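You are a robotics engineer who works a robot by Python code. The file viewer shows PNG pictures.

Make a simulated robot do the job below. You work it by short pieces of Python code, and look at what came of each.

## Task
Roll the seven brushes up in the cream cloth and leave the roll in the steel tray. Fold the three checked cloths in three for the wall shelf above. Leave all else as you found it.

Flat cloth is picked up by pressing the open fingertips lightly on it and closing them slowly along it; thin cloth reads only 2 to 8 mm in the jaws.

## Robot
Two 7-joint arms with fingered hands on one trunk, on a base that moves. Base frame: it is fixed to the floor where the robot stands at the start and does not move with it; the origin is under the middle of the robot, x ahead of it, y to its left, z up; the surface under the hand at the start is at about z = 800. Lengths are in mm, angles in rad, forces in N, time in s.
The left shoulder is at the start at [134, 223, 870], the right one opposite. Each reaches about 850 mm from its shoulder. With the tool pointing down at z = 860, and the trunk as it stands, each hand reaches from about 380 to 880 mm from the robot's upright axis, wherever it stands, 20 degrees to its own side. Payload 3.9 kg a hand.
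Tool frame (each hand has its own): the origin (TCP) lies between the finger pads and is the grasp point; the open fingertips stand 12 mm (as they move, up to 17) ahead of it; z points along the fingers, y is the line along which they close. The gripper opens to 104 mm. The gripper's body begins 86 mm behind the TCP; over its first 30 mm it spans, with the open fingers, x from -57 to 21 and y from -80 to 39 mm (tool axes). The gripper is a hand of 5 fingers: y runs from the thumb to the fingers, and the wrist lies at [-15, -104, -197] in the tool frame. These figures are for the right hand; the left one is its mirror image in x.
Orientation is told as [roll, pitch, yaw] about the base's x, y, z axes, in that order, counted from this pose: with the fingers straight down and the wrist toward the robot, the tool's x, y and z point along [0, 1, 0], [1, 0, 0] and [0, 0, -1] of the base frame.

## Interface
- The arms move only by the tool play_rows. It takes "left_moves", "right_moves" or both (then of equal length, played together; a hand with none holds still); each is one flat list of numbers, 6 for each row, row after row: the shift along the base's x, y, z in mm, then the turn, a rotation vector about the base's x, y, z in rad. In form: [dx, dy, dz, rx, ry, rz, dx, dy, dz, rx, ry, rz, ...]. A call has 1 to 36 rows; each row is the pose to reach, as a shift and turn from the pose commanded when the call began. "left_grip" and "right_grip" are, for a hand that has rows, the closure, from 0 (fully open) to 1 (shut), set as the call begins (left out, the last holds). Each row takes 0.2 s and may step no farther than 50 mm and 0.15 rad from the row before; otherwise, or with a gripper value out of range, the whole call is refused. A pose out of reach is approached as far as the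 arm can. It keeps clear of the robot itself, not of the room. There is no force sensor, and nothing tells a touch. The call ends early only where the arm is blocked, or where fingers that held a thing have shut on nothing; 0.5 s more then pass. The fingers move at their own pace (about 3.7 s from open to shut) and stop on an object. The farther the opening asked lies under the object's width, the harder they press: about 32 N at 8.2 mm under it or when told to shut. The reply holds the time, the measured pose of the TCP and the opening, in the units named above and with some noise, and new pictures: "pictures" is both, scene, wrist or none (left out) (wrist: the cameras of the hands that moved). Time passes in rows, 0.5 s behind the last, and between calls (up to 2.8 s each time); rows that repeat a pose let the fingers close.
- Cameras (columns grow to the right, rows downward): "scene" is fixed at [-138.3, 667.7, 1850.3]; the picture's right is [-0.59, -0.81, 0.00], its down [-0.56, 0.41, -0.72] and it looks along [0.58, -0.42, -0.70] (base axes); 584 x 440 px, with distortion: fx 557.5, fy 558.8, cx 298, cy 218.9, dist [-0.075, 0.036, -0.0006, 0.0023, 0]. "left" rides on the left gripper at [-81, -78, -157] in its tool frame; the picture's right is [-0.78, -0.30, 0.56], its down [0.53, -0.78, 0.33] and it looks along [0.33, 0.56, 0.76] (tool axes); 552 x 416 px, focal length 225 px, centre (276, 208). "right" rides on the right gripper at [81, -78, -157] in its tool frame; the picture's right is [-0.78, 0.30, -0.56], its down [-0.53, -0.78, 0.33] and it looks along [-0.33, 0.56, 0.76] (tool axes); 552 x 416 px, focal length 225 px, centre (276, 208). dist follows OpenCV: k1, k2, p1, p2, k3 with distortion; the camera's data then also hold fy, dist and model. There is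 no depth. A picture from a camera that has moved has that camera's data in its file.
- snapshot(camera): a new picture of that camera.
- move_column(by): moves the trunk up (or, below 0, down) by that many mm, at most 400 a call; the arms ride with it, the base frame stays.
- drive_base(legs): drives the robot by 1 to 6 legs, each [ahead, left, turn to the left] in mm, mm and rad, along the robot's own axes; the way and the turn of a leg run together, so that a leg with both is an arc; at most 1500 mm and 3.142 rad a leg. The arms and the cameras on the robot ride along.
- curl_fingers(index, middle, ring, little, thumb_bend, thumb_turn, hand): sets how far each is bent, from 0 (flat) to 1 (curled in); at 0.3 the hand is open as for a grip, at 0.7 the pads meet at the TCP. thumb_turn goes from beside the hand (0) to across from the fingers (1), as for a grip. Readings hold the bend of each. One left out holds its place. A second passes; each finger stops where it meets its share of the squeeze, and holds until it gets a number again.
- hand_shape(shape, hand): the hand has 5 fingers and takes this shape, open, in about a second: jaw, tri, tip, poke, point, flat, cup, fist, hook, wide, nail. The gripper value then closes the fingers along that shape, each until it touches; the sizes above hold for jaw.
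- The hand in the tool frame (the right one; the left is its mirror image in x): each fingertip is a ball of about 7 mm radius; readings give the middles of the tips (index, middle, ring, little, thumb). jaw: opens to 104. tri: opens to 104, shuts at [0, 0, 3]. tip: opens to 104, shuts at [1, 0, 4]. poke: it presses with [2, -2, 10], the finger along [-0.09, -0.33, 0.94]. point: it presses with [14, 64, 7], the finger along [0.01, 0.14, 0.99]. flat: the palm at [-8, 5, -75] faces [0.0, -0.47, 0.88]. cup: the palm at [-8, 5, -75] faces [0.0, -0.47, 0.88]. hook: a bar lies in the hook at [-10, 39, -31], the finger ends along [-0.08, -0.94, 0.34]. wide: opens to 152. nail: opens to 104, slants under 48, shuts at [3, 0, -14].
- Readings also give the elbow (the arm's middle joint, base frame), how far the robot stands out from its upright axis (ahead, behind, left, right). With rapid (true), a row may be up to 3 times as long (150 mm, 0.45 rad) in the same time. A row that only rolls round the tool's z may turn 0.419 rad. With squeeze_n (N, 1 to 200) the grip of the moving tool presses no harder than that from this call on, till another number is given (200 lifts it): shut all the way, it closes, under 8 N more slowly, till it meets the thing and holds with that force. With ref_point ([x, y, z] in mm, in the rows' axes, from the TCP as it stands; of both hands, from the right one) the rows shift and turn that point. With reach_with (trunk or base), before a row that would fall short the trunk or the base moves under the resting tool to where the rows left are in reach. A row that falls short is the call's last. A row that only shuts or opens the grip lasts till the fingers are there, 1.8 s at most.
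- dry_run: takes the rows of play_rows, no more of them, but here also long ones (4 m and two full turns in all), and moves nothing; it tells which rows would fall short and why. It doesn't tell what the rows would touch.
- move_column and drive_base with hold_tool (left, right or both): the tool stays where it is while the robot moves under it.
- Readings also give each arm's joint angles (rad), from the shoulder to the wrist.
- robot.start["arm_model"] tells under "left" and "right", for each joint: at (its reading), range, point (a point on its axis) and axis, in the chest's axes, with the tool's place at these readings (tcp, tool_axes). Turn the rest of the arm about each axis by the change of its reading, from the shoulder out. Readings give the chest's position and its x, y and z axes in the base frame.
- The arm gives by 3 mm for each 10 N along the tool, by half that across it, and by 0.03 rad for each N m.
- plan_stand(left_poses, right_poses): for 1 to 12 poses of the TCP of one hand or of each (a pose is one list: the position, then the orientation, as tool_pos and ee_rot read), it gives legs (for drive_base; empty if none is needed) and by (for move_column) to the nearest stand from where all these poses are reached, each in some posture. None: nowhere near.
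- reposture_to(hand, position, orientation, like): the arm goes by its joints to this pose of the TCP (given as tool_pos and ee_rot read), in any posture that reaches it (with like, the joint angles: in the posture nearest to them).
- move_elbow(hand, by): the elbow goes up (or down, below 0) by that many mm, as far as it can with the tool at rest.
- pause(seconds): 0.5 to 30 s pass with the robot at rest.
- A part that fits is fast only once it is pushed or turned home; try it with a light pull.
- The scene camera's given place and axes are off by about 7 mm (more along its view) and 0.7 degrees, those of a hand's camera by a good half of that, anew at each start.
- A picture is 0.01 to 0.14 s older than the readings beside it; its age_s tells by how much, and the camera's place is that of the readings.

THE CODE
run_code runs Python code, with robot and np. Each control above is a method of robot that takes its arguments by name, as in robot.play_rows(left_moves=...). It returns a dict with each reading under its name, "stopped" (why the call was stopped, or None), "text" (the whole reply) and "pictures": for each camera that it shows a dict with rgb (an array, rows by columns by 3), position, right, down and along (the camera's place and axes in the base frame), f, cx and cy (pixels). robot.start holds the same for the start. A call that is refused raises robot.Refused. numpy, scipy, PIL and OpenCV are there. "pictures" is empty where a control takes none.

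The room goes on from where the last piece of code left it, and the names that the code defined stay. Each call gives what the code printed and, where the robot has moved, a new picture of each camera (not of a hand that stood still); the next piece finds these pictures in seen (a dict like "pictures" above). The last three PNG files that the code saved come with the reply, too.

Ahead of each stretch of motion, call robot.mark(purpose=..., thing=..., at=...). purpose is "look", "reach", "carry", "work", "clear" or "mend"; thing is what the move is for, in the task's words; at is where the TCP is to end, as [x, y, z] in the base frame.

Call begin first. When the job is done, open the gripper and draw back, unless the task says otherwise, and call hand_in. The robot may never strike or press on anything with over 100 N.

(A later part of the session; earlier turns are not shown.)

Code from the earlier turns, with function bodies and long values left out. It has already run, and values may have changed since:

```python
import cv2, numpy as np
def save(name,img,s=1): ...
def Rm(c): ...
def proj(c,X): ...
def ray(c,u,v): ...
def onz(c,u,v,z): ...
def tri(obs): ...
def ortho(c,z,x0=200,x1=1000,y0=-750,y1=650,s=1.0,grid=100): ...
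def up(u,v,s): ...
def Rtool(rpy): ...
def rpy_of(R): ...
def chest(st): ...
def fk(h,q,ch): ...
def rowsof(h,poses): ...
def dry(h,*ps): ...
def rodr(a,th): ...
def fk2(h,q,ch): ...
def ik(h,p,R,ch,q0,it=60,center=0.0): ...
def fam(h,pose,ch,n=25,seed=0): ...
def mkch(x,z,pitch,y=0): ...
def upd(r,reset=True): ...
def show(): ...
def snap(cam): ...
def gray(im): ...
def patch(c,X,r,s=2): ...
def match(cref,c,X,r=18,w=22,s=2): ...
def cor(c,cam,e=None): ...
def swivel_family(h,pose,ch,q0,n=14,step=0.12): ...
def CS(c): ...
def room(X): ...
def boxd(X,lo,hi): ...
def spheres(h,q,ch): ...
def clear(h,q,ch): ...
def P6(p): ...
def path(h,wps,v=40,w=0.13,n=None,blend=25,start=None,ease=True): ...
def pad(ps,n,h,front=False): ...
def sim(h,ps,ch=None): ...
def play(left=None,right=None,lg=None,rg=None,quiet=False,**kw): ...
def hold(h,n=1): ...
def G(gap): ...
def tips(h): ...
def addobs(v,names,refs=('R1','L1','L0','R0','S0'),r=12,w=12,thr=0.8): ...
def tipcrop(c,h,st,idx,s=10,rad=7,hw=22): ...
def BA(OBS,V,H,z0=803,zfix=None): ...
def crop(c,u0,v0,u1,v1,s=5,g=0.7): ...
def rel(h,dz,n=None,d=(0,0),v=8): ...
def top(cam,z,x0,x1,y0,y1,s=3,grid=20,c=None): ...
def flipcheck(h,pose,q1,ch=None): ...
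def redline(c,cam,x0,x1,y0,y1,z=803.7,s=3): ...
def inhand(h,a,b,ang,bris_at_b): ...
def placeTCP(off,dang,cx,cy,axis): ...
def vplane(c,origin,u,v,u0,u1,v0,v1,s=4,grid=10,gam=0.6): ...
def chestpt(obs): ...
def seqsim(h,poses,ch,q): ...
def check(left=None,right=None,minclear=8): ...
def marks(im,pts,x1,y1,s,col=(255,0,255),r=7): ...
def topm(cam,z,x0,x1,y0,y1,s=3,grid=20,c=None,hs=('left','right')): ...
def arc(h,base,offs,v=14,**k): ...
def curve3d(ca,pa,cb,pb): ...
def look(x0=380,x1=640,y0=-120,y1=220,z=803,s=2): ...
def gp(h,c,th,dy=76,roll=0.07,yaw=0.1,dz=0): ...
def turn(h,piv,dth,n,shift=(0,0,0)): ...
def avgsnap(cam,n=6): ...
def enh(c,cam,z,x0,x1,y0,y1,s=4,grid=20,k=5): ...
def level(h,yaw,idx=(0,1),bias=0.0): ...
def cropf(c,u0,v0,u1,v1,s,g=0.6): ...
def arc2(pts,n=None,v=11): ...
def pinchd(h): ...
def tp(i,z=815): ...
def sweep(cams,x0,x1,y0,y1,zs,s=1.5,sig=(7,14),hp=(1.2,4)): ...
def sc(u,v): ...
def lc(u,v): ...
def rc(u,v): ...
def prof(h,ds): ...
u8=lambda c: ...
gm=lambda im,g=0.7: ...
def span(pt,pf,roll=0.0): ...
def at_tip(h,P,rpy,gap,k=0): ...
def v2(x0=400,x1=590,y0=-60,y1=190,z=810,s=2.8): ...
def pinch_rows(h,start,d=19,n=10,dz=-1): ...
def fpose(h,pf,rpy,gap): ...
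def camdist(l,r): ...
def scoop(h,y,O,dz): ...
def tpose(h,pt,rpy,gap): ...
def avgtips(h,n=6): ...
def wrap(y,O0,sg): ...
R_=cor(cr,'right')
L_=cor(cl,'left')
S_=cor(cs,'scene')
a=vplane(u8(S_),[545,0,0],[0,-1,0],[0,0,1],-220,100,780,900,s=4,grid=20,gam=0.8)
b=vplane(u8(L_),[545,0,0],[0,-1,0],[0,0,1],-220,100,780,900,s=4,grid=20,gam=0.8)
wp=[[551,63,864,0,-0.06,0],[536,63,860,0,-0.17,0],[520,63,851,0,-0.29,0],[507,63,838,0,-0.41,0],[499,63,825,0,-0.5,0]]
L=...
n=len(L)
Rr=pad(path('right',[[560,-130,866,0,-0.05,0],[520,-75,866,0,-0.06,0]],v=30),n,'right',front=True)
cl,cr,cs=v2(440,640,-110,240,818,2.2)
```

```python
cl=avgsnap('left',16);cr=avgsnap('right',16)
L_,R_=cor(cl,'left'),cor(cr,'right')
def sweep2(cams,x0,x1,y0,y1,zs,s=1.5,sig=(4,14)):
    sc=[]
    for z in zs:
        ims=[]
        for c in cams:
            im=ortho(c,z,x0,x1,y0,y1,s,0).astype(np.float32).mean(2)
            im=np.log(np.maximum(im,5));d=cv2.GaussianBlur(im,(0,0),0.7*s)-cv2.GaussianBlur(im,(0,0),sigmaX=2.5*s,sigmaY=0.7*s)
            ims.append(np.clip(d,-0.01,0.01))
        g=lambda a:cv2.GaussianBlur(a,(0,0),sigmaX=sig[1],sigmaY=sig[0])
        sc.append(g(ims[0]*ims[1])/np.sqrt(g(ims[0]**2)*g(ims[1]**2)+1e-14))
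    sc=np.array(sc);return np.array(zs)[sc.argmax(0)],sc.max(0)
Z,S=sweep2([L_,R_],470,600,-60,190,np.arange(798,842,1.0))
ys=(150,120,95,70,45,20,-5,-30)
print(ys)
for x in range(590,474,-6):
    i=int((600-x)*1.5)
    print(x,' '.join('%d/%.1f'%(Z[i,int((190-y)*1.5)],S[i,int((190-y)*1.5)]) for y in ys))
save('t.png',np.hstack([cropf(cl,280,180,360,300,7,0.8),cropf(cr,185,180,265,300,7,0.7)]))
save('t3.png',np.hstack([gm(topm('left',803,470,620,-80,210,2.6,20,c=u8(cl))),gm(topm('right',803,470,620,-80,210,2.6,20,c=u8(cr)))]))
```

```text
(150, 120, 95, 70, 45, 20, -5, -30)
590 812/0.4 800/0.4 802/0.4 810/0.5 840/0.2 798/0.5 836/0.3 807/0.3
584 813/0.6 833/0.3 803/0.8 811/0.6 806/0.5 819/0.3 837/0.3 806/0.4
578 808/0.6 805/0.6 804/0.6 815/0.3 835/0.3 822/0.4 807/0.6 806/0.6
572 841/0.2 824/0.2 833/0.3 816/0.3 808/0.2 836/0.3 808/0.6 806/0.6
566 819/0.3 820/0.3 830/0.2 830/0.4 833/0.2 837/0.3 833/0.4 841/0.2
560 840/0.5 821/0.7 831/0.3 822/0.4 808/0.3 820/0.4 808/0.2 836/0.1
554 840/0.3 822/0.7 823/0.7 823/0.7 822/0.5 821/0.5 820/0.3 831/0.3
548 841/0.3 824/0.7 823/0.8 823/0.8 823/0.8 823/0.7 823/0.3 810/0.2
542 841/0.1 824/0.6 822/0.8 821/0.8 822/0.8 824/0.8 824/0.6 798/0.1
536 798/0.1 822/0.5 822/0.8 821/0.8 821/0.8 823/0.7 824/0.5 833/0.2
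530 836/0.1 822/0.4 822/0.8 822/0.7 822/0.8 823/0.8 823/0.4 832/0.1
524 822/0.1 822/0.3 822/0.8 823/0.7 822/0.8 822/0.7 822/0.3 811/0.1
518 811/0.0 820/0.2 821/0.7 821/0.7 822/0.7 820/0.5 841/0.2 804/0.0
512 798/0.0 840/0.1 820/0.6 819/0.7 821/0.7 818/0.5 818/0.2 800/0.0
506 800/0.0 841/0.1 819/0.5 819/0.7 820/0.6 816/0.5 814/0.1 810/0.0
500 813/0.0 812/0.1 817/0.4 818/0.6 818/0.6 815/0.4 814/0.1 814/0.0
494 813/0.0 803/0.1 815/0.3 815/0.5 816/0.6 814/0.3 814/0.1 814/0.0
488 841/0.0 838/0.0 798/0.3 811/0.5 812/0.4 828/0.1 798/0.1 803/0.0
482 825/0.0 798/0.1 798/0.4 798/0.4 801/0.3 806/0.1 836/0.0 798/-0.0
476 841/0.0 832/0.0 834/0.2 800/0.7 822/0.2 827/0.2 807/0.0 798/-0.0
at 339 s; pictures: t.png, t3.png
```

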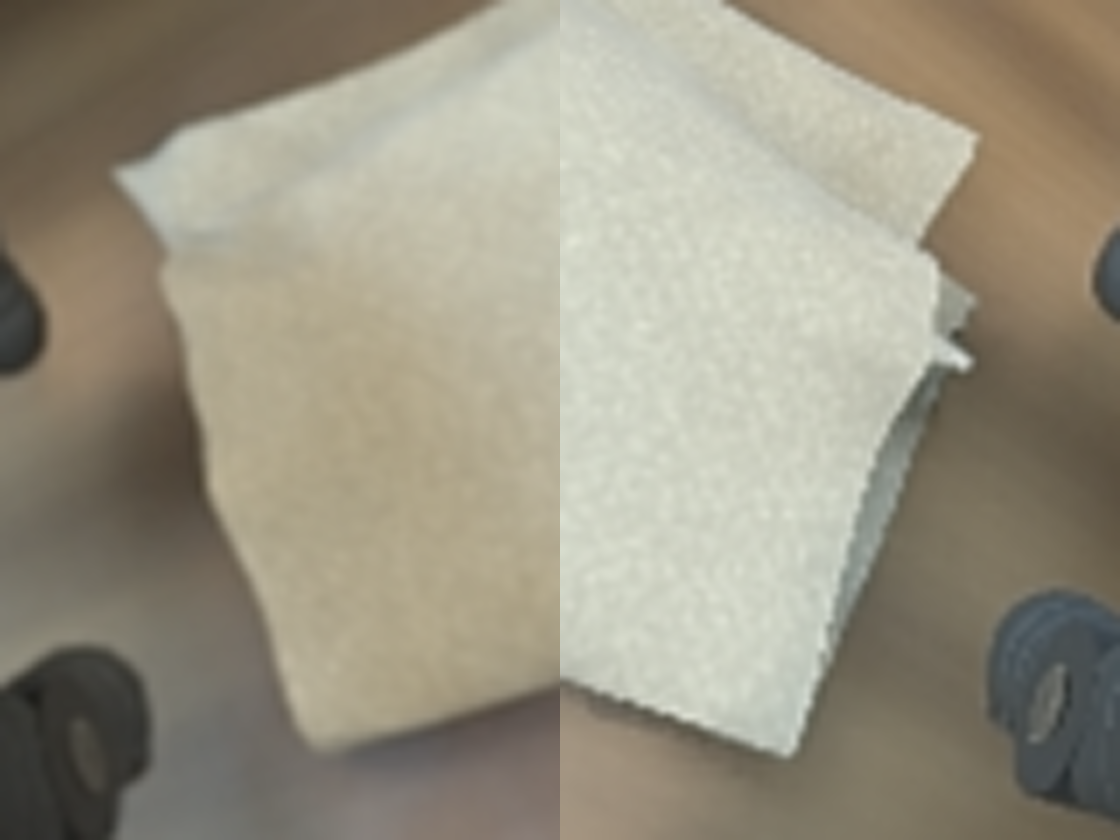

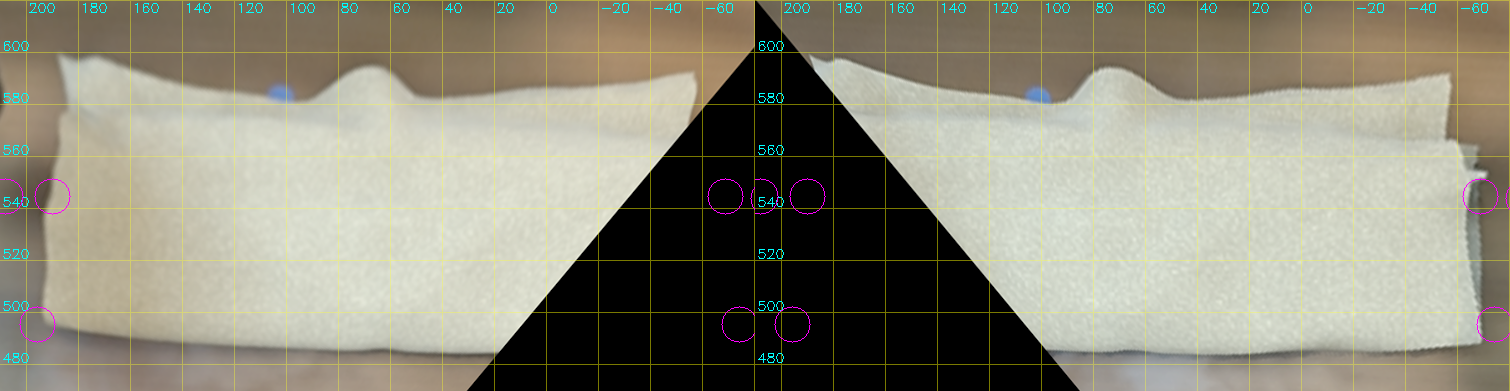

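```python
OFF={'left':np.array([0,-0.8,2.3]),'right':np.array([0,0,0.0])}
def fp(h,x,y,z,p=0.27,gap=80,yaw=0,roll=0):
    a,R=fpose(h,[x,y,z],[roll,p,yaw],gap);return (a+OFF[h],R)
L=path('left',[fp('left',586,176,842,0.2),fp('left',586,172,818),fp('left',586,172,806.8)],v=[12,10,5],w=0.07)
Rr=path('right',[fp('right',581,-42,842,0.2),fp('right',581,-37,818),fp('right',581,-37,806.8)],v=[12,10,5],w=0.07)
n=max(len(L),len(Rr));L=path('left',[fp('left',586,176,842,0.2),fp('left',586,172,818),fp('left',586,172,806.8)],v=[12,10,5],w=0.07,n=n);Rr=path('right',[fp('right',581,-42,842,0.2),fp('right',581,-37,818),fp('right',581,-37,806.8)],v=[12,10,5],w=0.07,n=n)
L2=[fp('left',586+d,172,806.8) for d in (3,8,14,20,22)];R2=[fp('right',581+d,-37,806.8) for d in (3,8,14,20,22)]
print(n,camdist(L+L2,Rr+R2))
ok=check(L+L2+[fp('left',630,172,806.8)],Rr+R2+[fp('right',625,-37,806.8)])
if ok:
    robot.mark(purpose='work',thing='cream cloth',at=L2[-1][0].round().tolist())
    play(L,Rr,lg=G(80),rg=G(80))
    print(tips('left').round(1),tips('right').round(1))
    cl,cr,cs=v2(440,640,-110,240,818,2.2)
```

```text
10 41.564394537697254
left 16 {'clear': (49, 'shelf', 'wrist'), 'err': np.float64(0.4), 'margin': np.float64(0.64), 'q': [1.51, 0.24, -1.79, 1.14, 1.24, -1.09, 1.03], 'el': [341.0, 401.0, 1122.0]}
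right 16 {'clear': (53, 'table', 'knuck'), 'err': np.float64(0.2), 'margin': np.float64(0.33), 'q': [0.89, 0.29, -0.64, 1.32, 0.49, -1.56, 0.51], 'el': [274.0, -188.0, 962.0]}
['every row is in reach']
t 341.5 stopped None base [-0.9, 116.4, 0.011] chest [-14.8, 116.4, 1168.3] pitch 0.049 trav [-279.0, 112.0]
  left [541.1, 169.3, 824.6] [-0.002, 0.269, -0.002] gap 80.6 jaw q [1.52, 0.32, -1.81, 1.39, 1.16, -1.12, 1.2] el [334.0, 429.0, 1126.0]
  right [536.8, -34.8, 824.4] [0.0, 0.267, -0.002] gap 79.7 jaw q [0.78, 0.36, -0.62, 1.54, 0.48, -1.64, 0.58] el [246.0, -207.0, 942.0]
[[585.7 163.6 807.8]
 [584.6 180.1 809. ]
 [586.9 196.9 811.6]
 [592.8 212.  826.2]
 [494.2 170.1 834.8]] [[580.  -28.9 809.3]
 [581.3 -46.4 808.5]
 [581.7 -62.8 812.3]
 [588.4 -78.  825.8]
 [489.6 -34.3 834.1]]
at 342 s; pictures: scene, right, left, t.png, t3.png, s.png
```

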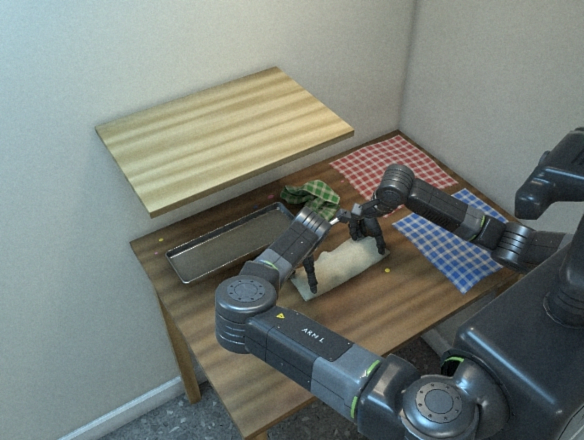

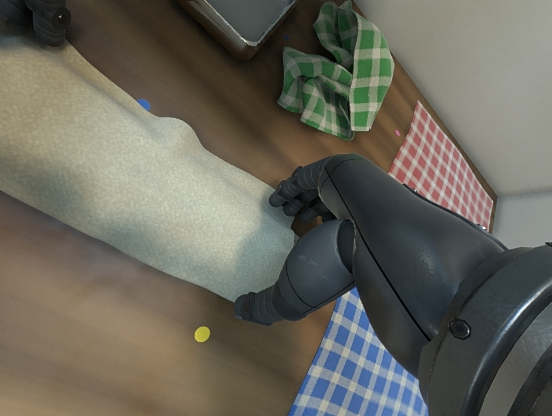

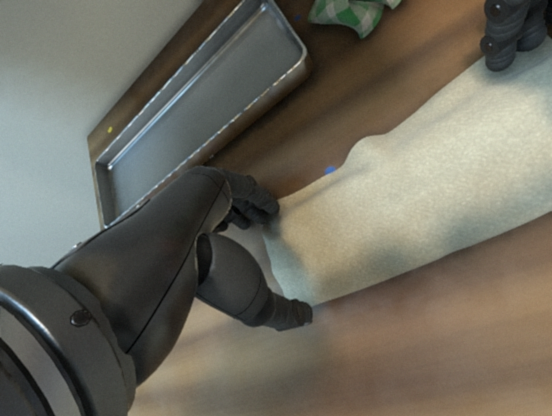

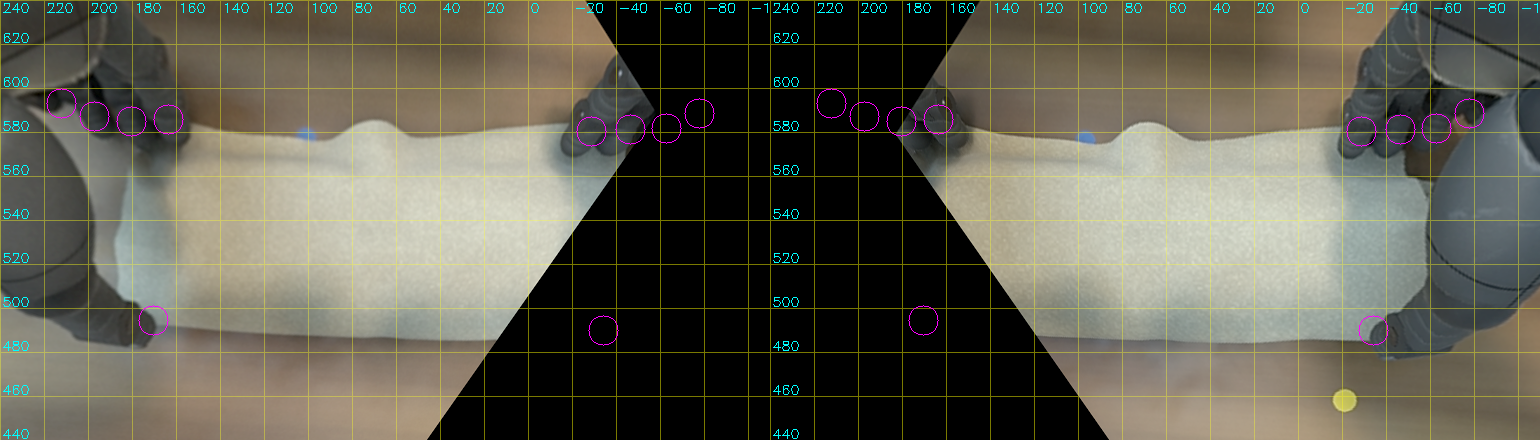

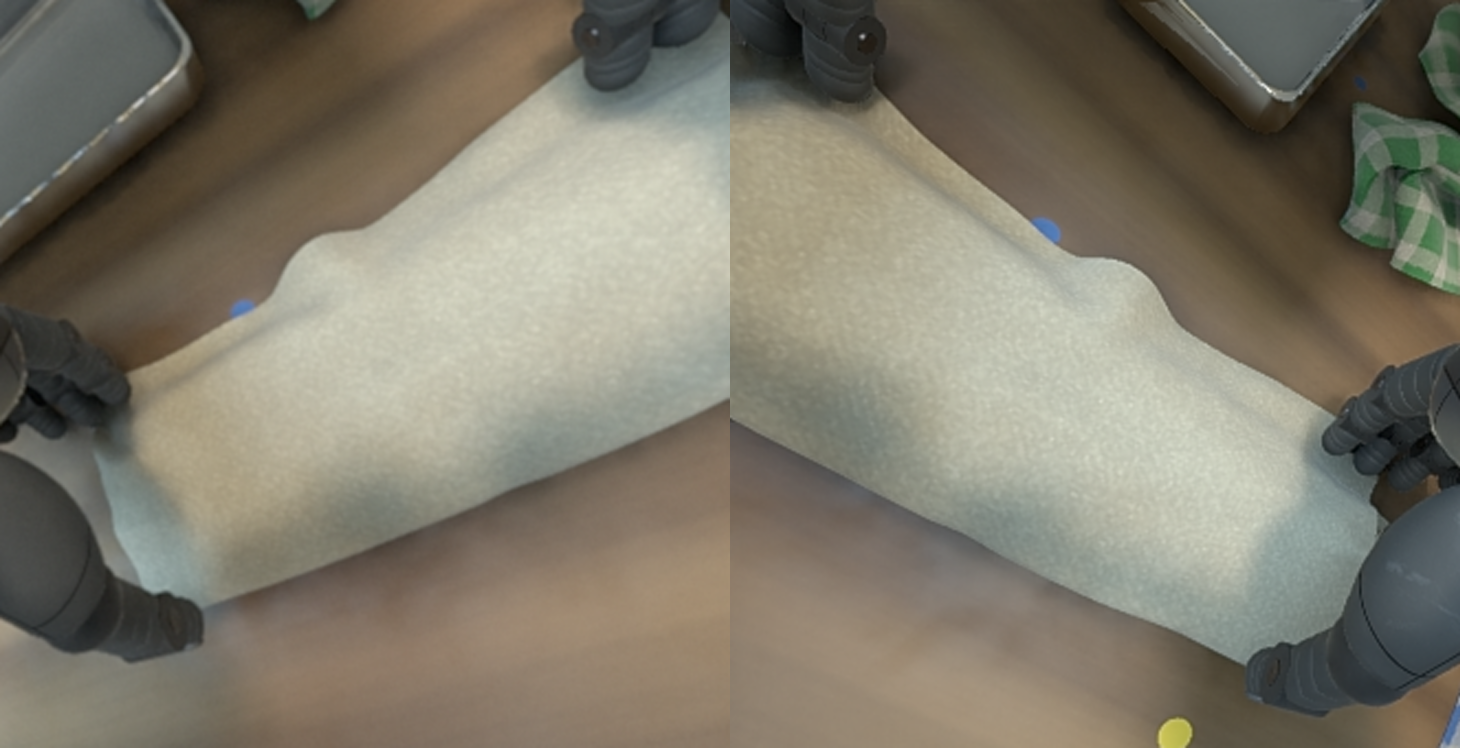

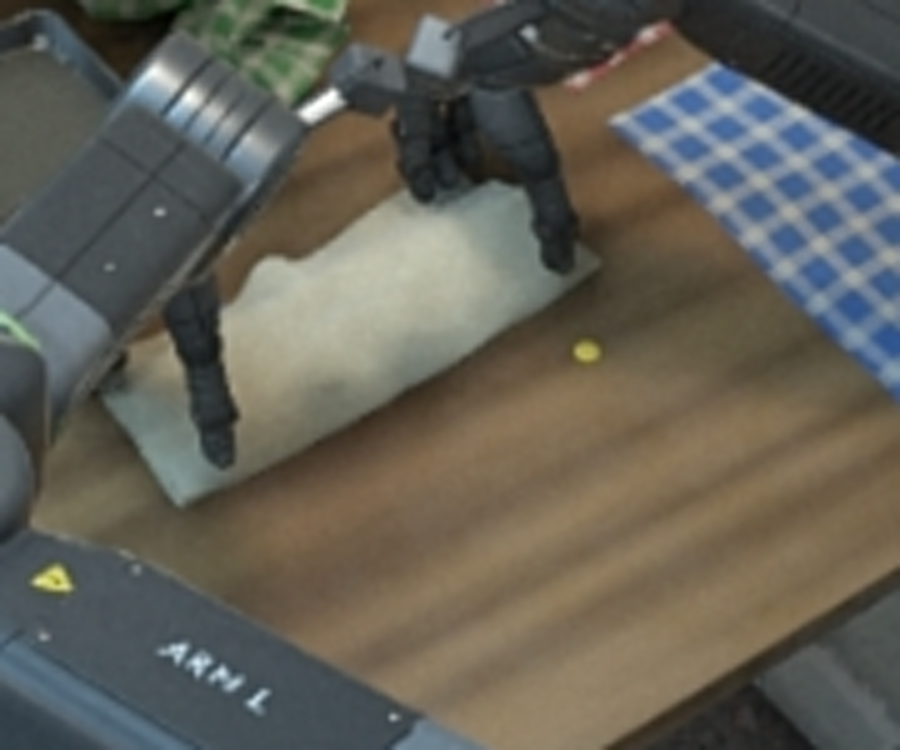

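```python
ds=(3,8,14,20,24)
play([fp('left',586+d,172+d/6,806.6) for d in ds],[fp('right',581+d,-37-d/6,806.6) for d in ds])
cl=avgsnap('left',10);cr=avgsnap('right',10);L_,R_=cor(cl,'left'),cor(cr,'right')
def profile(L_,R_,xs,ys):
    x0,x1=min(xs)-10,max(xs)+10
    Z,S=sweep2([L_,R_],x0,x1,min(ys)-20,max(ys)+20,np.arange(798,850,1.0))
    print(ys)
    for x in xs:
        i=int((x1-x)*1.5);print(x,' '.join('%d/%.1f'%(Z[i,int((max(ys)+20-y)*1.5)],S[i,int((max(ys)+20-y)*1.5)]) for y in ys))
profile(L_,R_,range(610,484,-6),(130,100,70,40,10))
save('t.png',np.hstack([gm(topm('left',812,460,650,-90,220,2.4,20,c=u8(cl))),gm(topm('right',812,460,650,-90,220,2.4,20,c=u8(cr)))]))
save('s.png',cropf(avgsnap('scene',4),280,210,410,320,7,0.8))
```

```text
t 343.1 stopped None base [-0.9, 116.4, 0.011] chest [-15.1, 116.4, 1168.2] pitch 0.048 trav [-279.0, 112.0]
  left [564.6, 172.8, 824.6] [-0.002, 0.269, -0.002] gap 81.3 jaw q [1.5, 0.29, -1.79, 1.27, 1.19, -1.1, 1.11] el [337.0, 419.0, 1122.0]
  right [561.4, -38.1, 824.2] [0.0, 0.265, 0.0] gap 79.7 jaw q [0.83, 0.33, -0.62, 1.42, 0.48, -1.59, 0.53] el [260.0, -198.0, 952.0]
(130, 100, 70, 40, 10)
610 808/0.3 802/0.4 849/0.4 800/0.4 802/0.6
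604 805/0.5 804/0.4 809/0.5 802/0.6 803/0.7
598 804/0.7 804/0.7 808/0.7 803/0.8 805/0.8
592 805/0.6 804/0.7 807/0.7 804/0.8 806/0.7
586 809/0.5 806/0.6 807/0.5 807/0.5 809/0.6
580 812/0.7 813/0.2 828/0.1 813/0.4 813/0.6
574 816/0.7 818/0.5 819/0.6 818/0.7 815/0.7
568 819/0.7 820/0.6 820/0.8 819/0.8 818/0.7
562 820/0.8 821/0.7 821/0.8 820/0.8 821/0.8
556 822/0.7 822/0.8 822/0.8 821/0.8 822/0.9
550 822/0.4 822/0.7 823/0.8 822/0.8 822/0.8
544 821/0.2 823/0.8 822/0.8 822/0.8 822/0.5
538 822/0.3 822/0.8 822/0.8 822/0.7 821/0.4
532 808/0.1 822/0.8 822/0.8 821/0.7 821/0.4
526 798/0.1 821/0.7 821/0.8 821/0.7 821/0.3
520 816/0.1 820/0.7 821/0.7 820/0.8 820/0.3
514 807/0.2 819/0.6 820/0.6 820/0.7 819/0.3
508 802/0.1 819/0.3 819/0.7 819/0.6 819/0.2
502 798/0.1 838/0.4 818/0.6 818/0.5 813/0.1
496 824/0.1 833/0.3 818/0.2 825/0.5 829/0.1
490 819/0.0 822/0.4 841/0.3 825/0.6 818/0.2
at 343 s; pictures: scene, right, left, t.png, s.png
```

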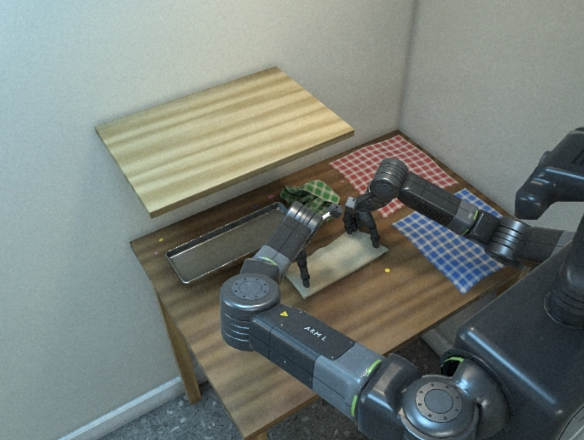

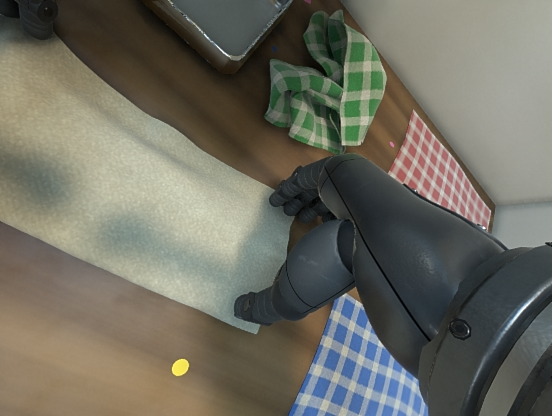

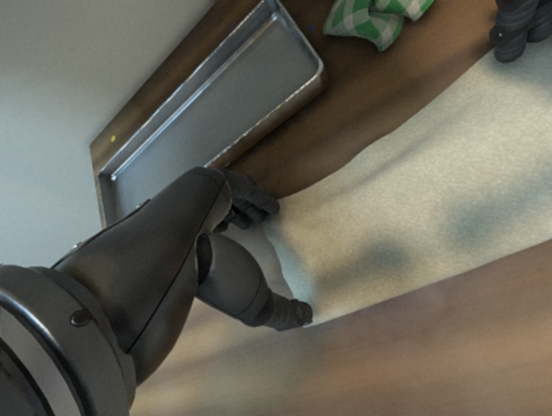

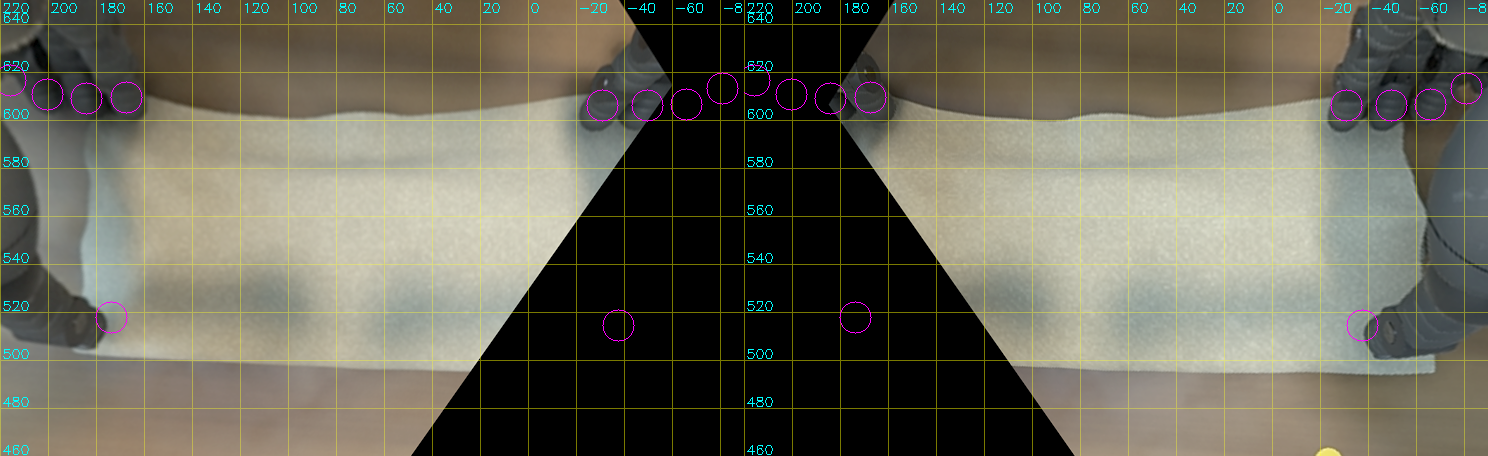

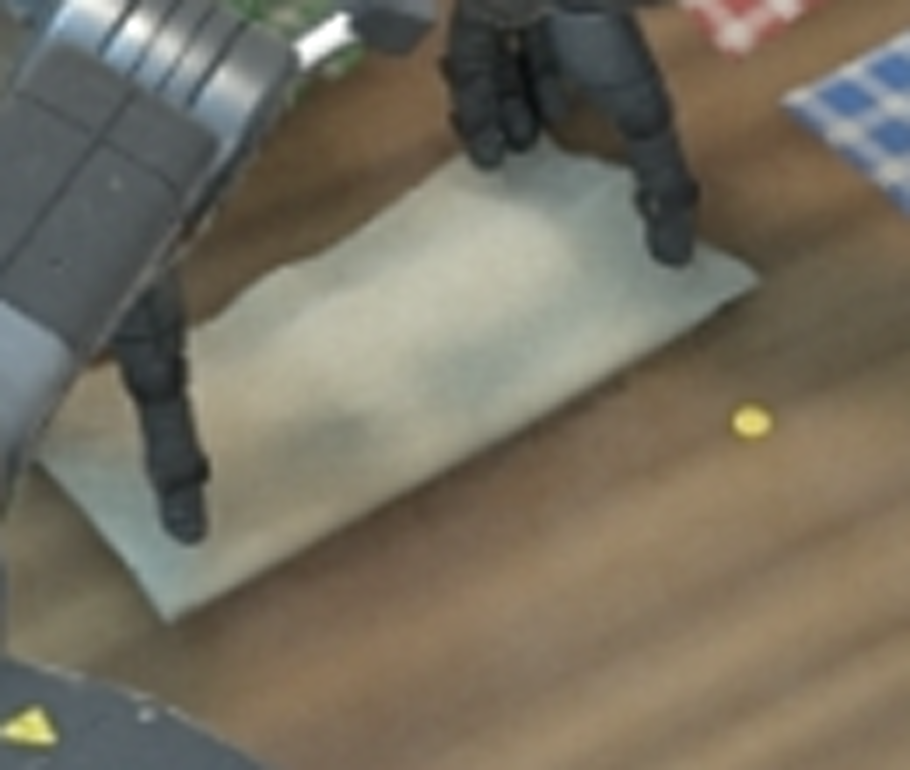

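```python
ds=(27,32,38,43,46)
play([fp('left',586+d,176+(d-24)/10,806.6) for d in ds],[fp('right',581+d,-41-(d-24)/10,806.6) for d in ds])
cl=avgsnap('left',10);cr=avgsnap('right',10);L_,R_=cor(cl,'left'),cor(cr,'right')
profile(L_,R_,range(628,496,-6),(130,100,70,40,10))
save('t.png',np.hstack([gm(topm('left',812,460,650,-90,220,2.4,20,c=u8(cl))),gm(topm('right',812,460,650,-90,220,2.4,20,c=u8(cr)))]))
save('s.png',cropf(avgsnap('scene',6),275,210,405,320,7,0.8))
```

```text
t 344.6 stopped None base [-0.9, 116.4, 0.011] chest [-15.0, 116.4, 1168.2] pitch 0.048 trav [-279.0, 112.0]
  left [586.6, 175.1, 824.8] [-0.002, 0.267, -0.002] gap 81.9 jaw q [1.49, 0.25, -1.77, 1.15, 1.22, -1.09, 1.02] el [339.0, 407.0, 1118.0]
  right [582.3, -41.1, 824.4] [-0.002, 0.265, -0.002] gap 80.0 jaw q [0.88, 0.3, -0.62, 1.32, 0.48, -1.55, 0.49] el [271.0, -190.0, 962.0]
(130, 100, 70, 40, 10)
628 805/0.3 803/0.3 805/0.5 801/0.6 802/0.6
622 805/0.6 804/0.7 805/0.8 803/0.8 803/0.9
616 804/0.6 803/0.8 804/0.9 803/0.9 803/0.8
610 804/0.5 803/0.7 804/0.8 803/0.8 803/0.8
604 808/0.4 806/0.4 805/0.7 805/0.6 805/0.7
598 812/0.7 811/0.4 811/0.4 809/0.7 808/0.7
592 815/0.7 815/0.6 814/0.7 813/0.7 810/0.7
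586 817/0.7 818/0.6 817/0.6 815/0.6 813/0.7
580 819/0.6 820/0.7 818/0.7 817/0.7 815/0.7
574 820/0.5 821/0.6 821/0.8 819/0.7 817/0.8
568 798/0.2 822/0.7 822/0.8 820/0.8 819/0.7
562 798/0.2 822/0.8 822/0.8 821/0.7 820/0.4
556 798/0.1 822/0.7 822/0.8 821/0.8 821/0.1
550 843/0.1 822/0.7 822/0.9 822/0.8 821/0.2
544 806/0.1 822/0.6 822/0.8 822/0.7 821/0.2
538 799/0.2 821/0.5 822/0.7 822/0.7 798/0.0
532 839/0.0 821/0.4 821/0.7 821/0.5 831/0.2
526 832/0.0 821/0.3 822/0.7 822/0.5 828/0.1
520 810/0.1 849/0.1 822/0.8 823/0.6 828/0.1
514 813/0.1 803/0.2 821/0.6 822/0.3 798/0.1
508 839/0.0 843/0.1 840/0.2 845/0.2 824/0.0
502 798/0.0 840/0.3 803/0.2 802/0.2 832/0.0
at 345 s; pictures: scene, right, left, t.png, s.png
```

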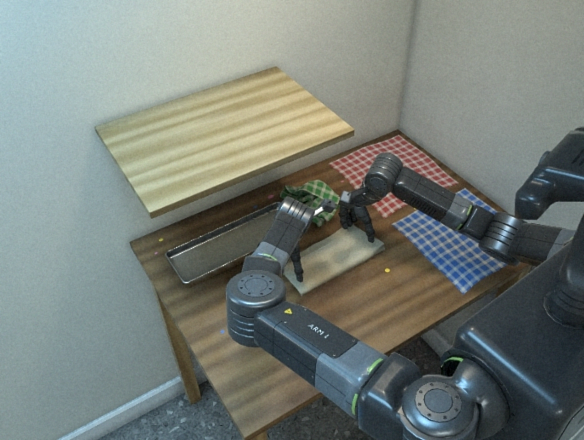

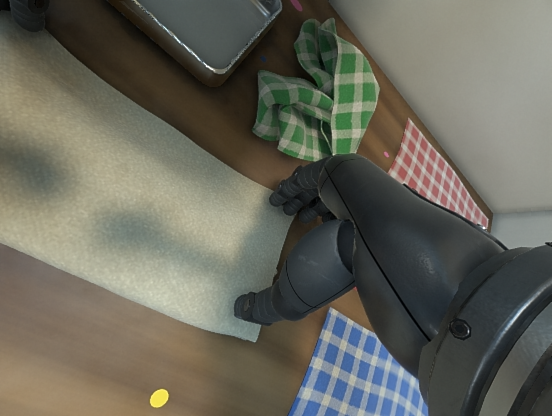

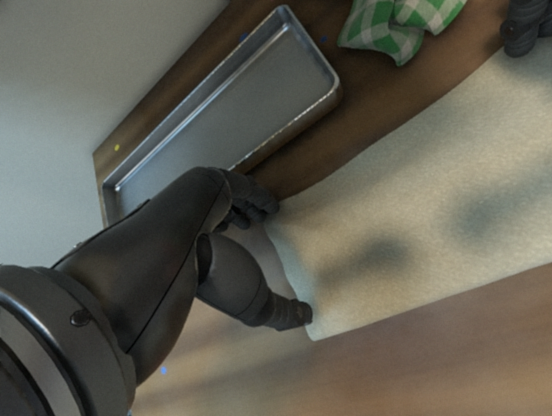

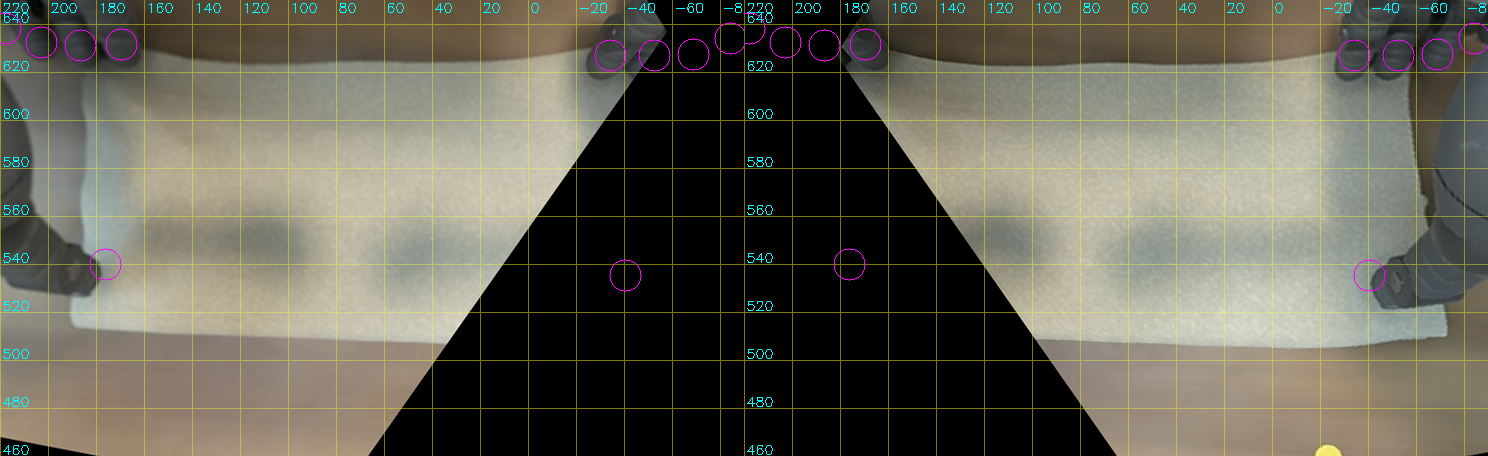

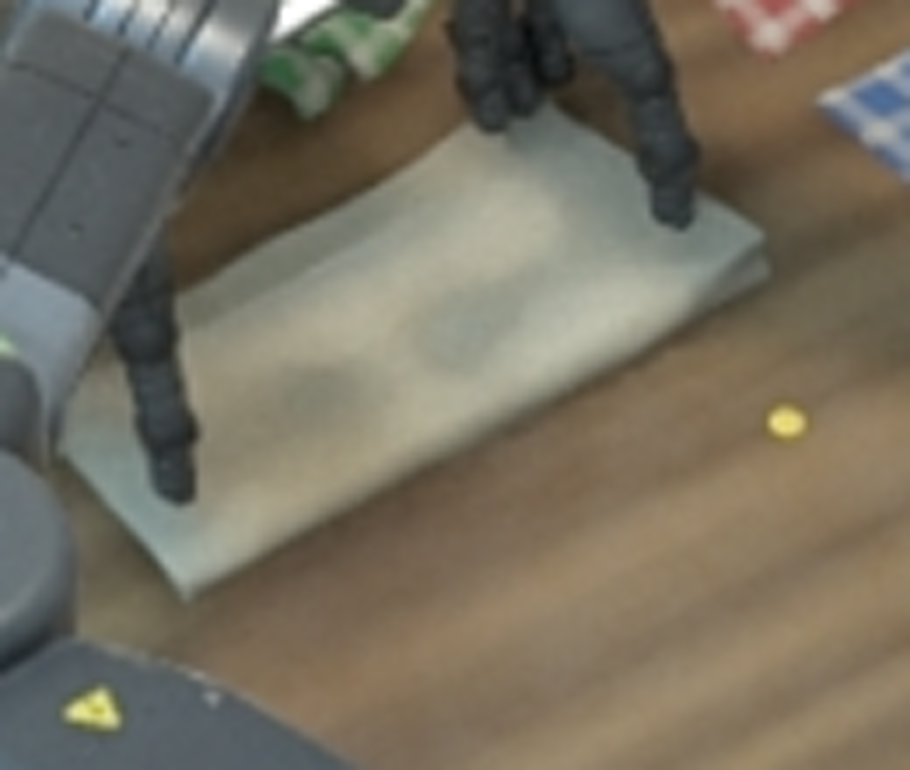

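```python
L=path('left',[fp('left',632,179,822),[590,230,846,-0.05,0.12,-0.05],[590,315,836,-0.2,-0.03,-0.15]],v=[10,32,36])
Rr=path('right',[fp('right',627,-44,822),[585,-100,846,0.03,0.12,0.03],[590,-185,832,0.12,-0.03,0.1]],v=[10,32,36])
if check(L,Rr):
    robot.mark(purpose='look',thing='roll of brushes in the cream cloth',at=[590,315,836])
    play(L,Rr,lg=G(72),rg=G(72))
cl=avgsnap('left',12);cr=avgsnap('right',12);cs=avgsnap('scene',8);L_,R_=cor(cl,'left'),cor(cr,'right')
def around(c,P,hw=60,hh=65,s=6,g=0.55):
    u,v=proj(c,np.array([P]))[0];u0=int(np.clip(u-hw,0,c['rgb'].shape[1]-2*hw));v0=int(np.clip(v-hh,0,c['rgb'].shape[0]-2*hh));print('crop',u0,v0,s)
    return cropf(c,u0,v0,u0+2*hw,v0+2*hh,s,g)
save('t.png',np.hstack([around(L_,[560,190,810]),around(R_,[560,-66,810])]))
save('s.png',cropf(cs,275,210,405,320,7,0.8))
```

```text
left 8 {'clear': (36, 'shelf', 'wrist'), 'err': np.float64(0.2), 'margin': np.float64(0.66), 'q': [1.45, 0.78, -1.76, 1.49, 1.11, -0.61, 0.86], 'el': [260.0, 559.0, 1119.0]}
right 8 {'clear': (50, 'side', 'elbow'), 'err': np.float64(0.1), 'margin': np.float64(0.42), 'q': [0.65, 0.64, -0.37, 1.47, 0.76, -1.17, 0.19], 'el': [196.0, -294.0, 952.0]}
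['every row is in reach']
t 347.5 stopped None base [-0.9, 116.4, 0.011] chest [-14.8, 116.5, 1169.1] pitch 0.048 trav [-279.0, 112.0]
  left [589.6, 315.0, 833.4] [-0.199, -0.028, -0.148] gap 73.0 jaw q [1.45, 0.78, -1.77, 1.49, 1.09, -0.6, 0.88] el [261.0, 559.0, 1118.0]
  right [590.2, -184.6, 832.0] [0.119, -0.028, 0.098] gap 73.6 jaw q [0.64, 0.63, -0.36, 1.46, 0.75, -1.17, 0.18] el [194.0, -291.0, 951.0]
crop 377 139 6
crop 45 134 6
at 348 s; pictures: scene, right, left, t.png, s.png
```

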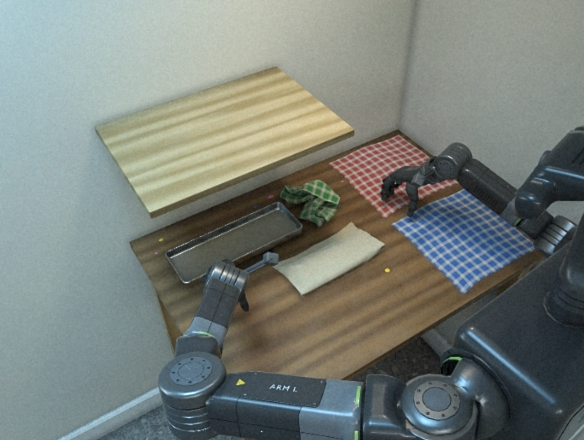

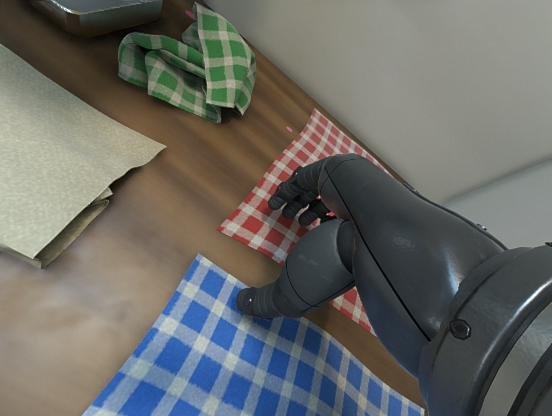

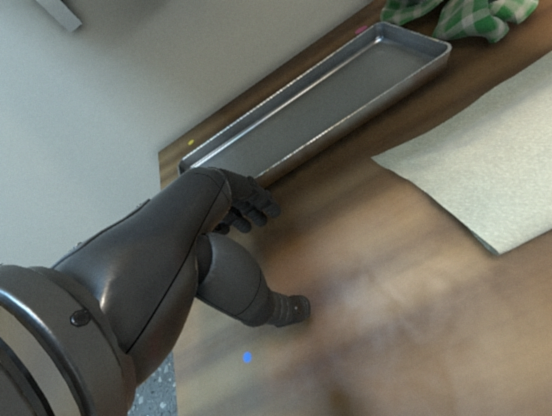

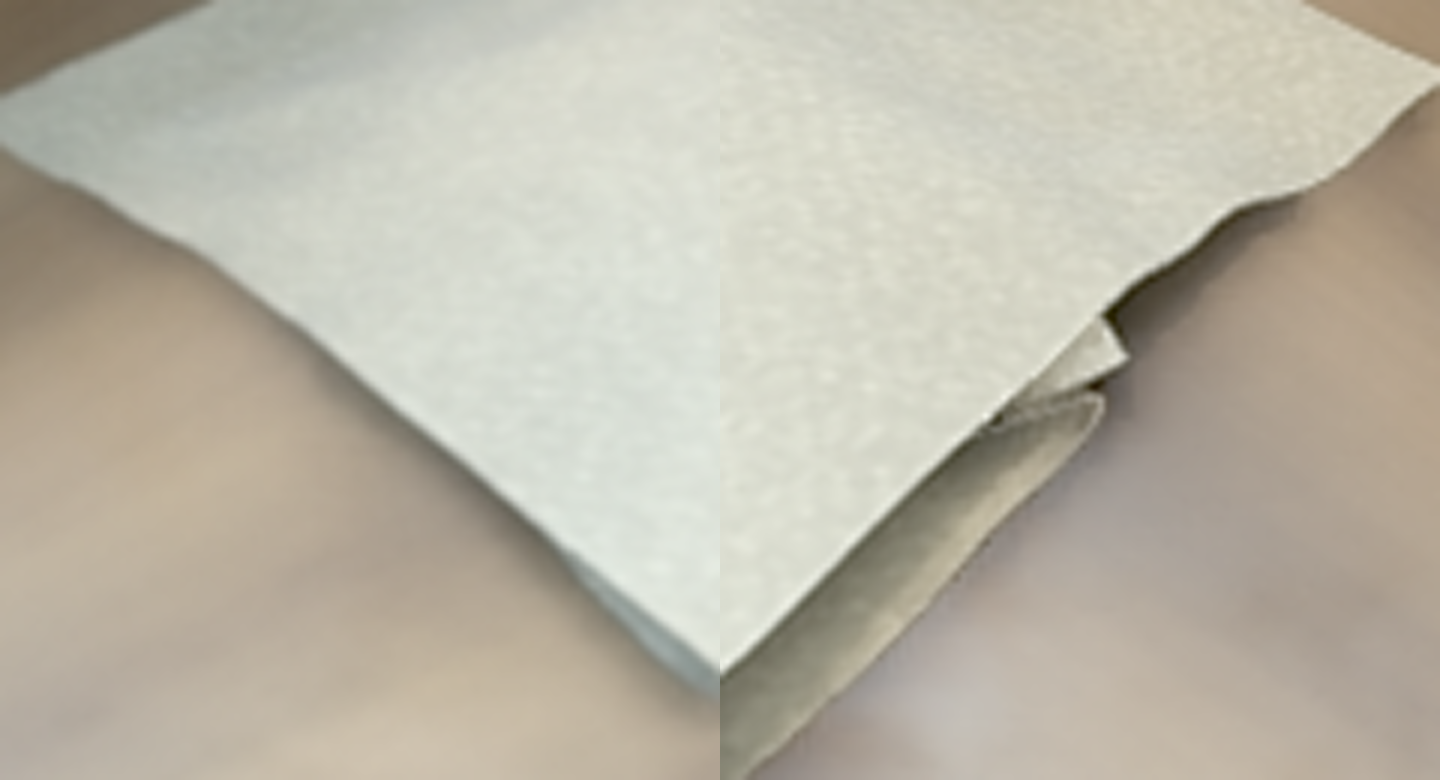

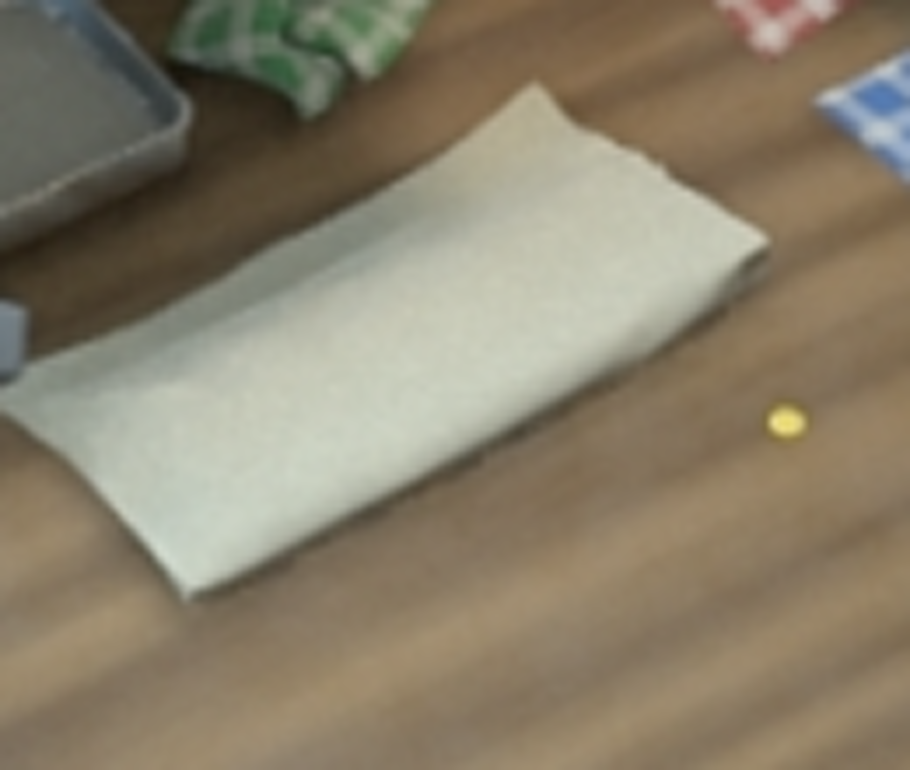

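```python
for nm,u,v,zs in [('inner fold',108.3,200.7,(802,808)),('inner end',113,193,(808,815)),('inner concave',90,205,(812,818)),('rear bottom',42,268,(802,)),('rear top',39,260,(822,)),('tail R',167,146,(802,))]:
    print(nm,[onz(R_,u,v,z).round(1) for z in zs])
save('t.png',np.hstack([gm(topm('left',805,480,660,120,260,4.5,20,c=u8(cl))),gm(topm('right',805,480,660,-120,20,4.5,20,c=u8(cr)))]))
S_=cor(cs,'scene')
print(L_['position'],R_['position'])
print('left rear top',tri([(L_,498,253),(S_,275+190/7,210+593/7)]))
save('t3.png',np.hstack([cropf(cl,420,170,520,270,7,0.9),cropf(cr,25,175,125,275,7,0.45)]))
```

```text
inner fold [array([563.1, -64.7, 802. ]), array([561.2, -67.1, 808. ])]
inner end [array([567.8, -65.1, 808. ]), array([565.3, -67.9, 815. ])]
inner concave [array([551.1, -62.9, 812. ]), array([549.4, -65.4, 818. ])]
rear bottom [array([507.8, -68.9, 802. ])]
rear top [array([509.9, -72.1, 822. ])]
tail R [array([634.8, -62.3, 802. ])]
[ 503.54477005  280.34319856 1000.65514475] [ 503.0053527  -137.97113425  990.50011585]
left rear top (array([512.68461312, 187.28960062, 805.23394359]), [[0.0, -0.0], [0.0, 0.0]])
at 348 s; pictures: t.png, t3.png
```

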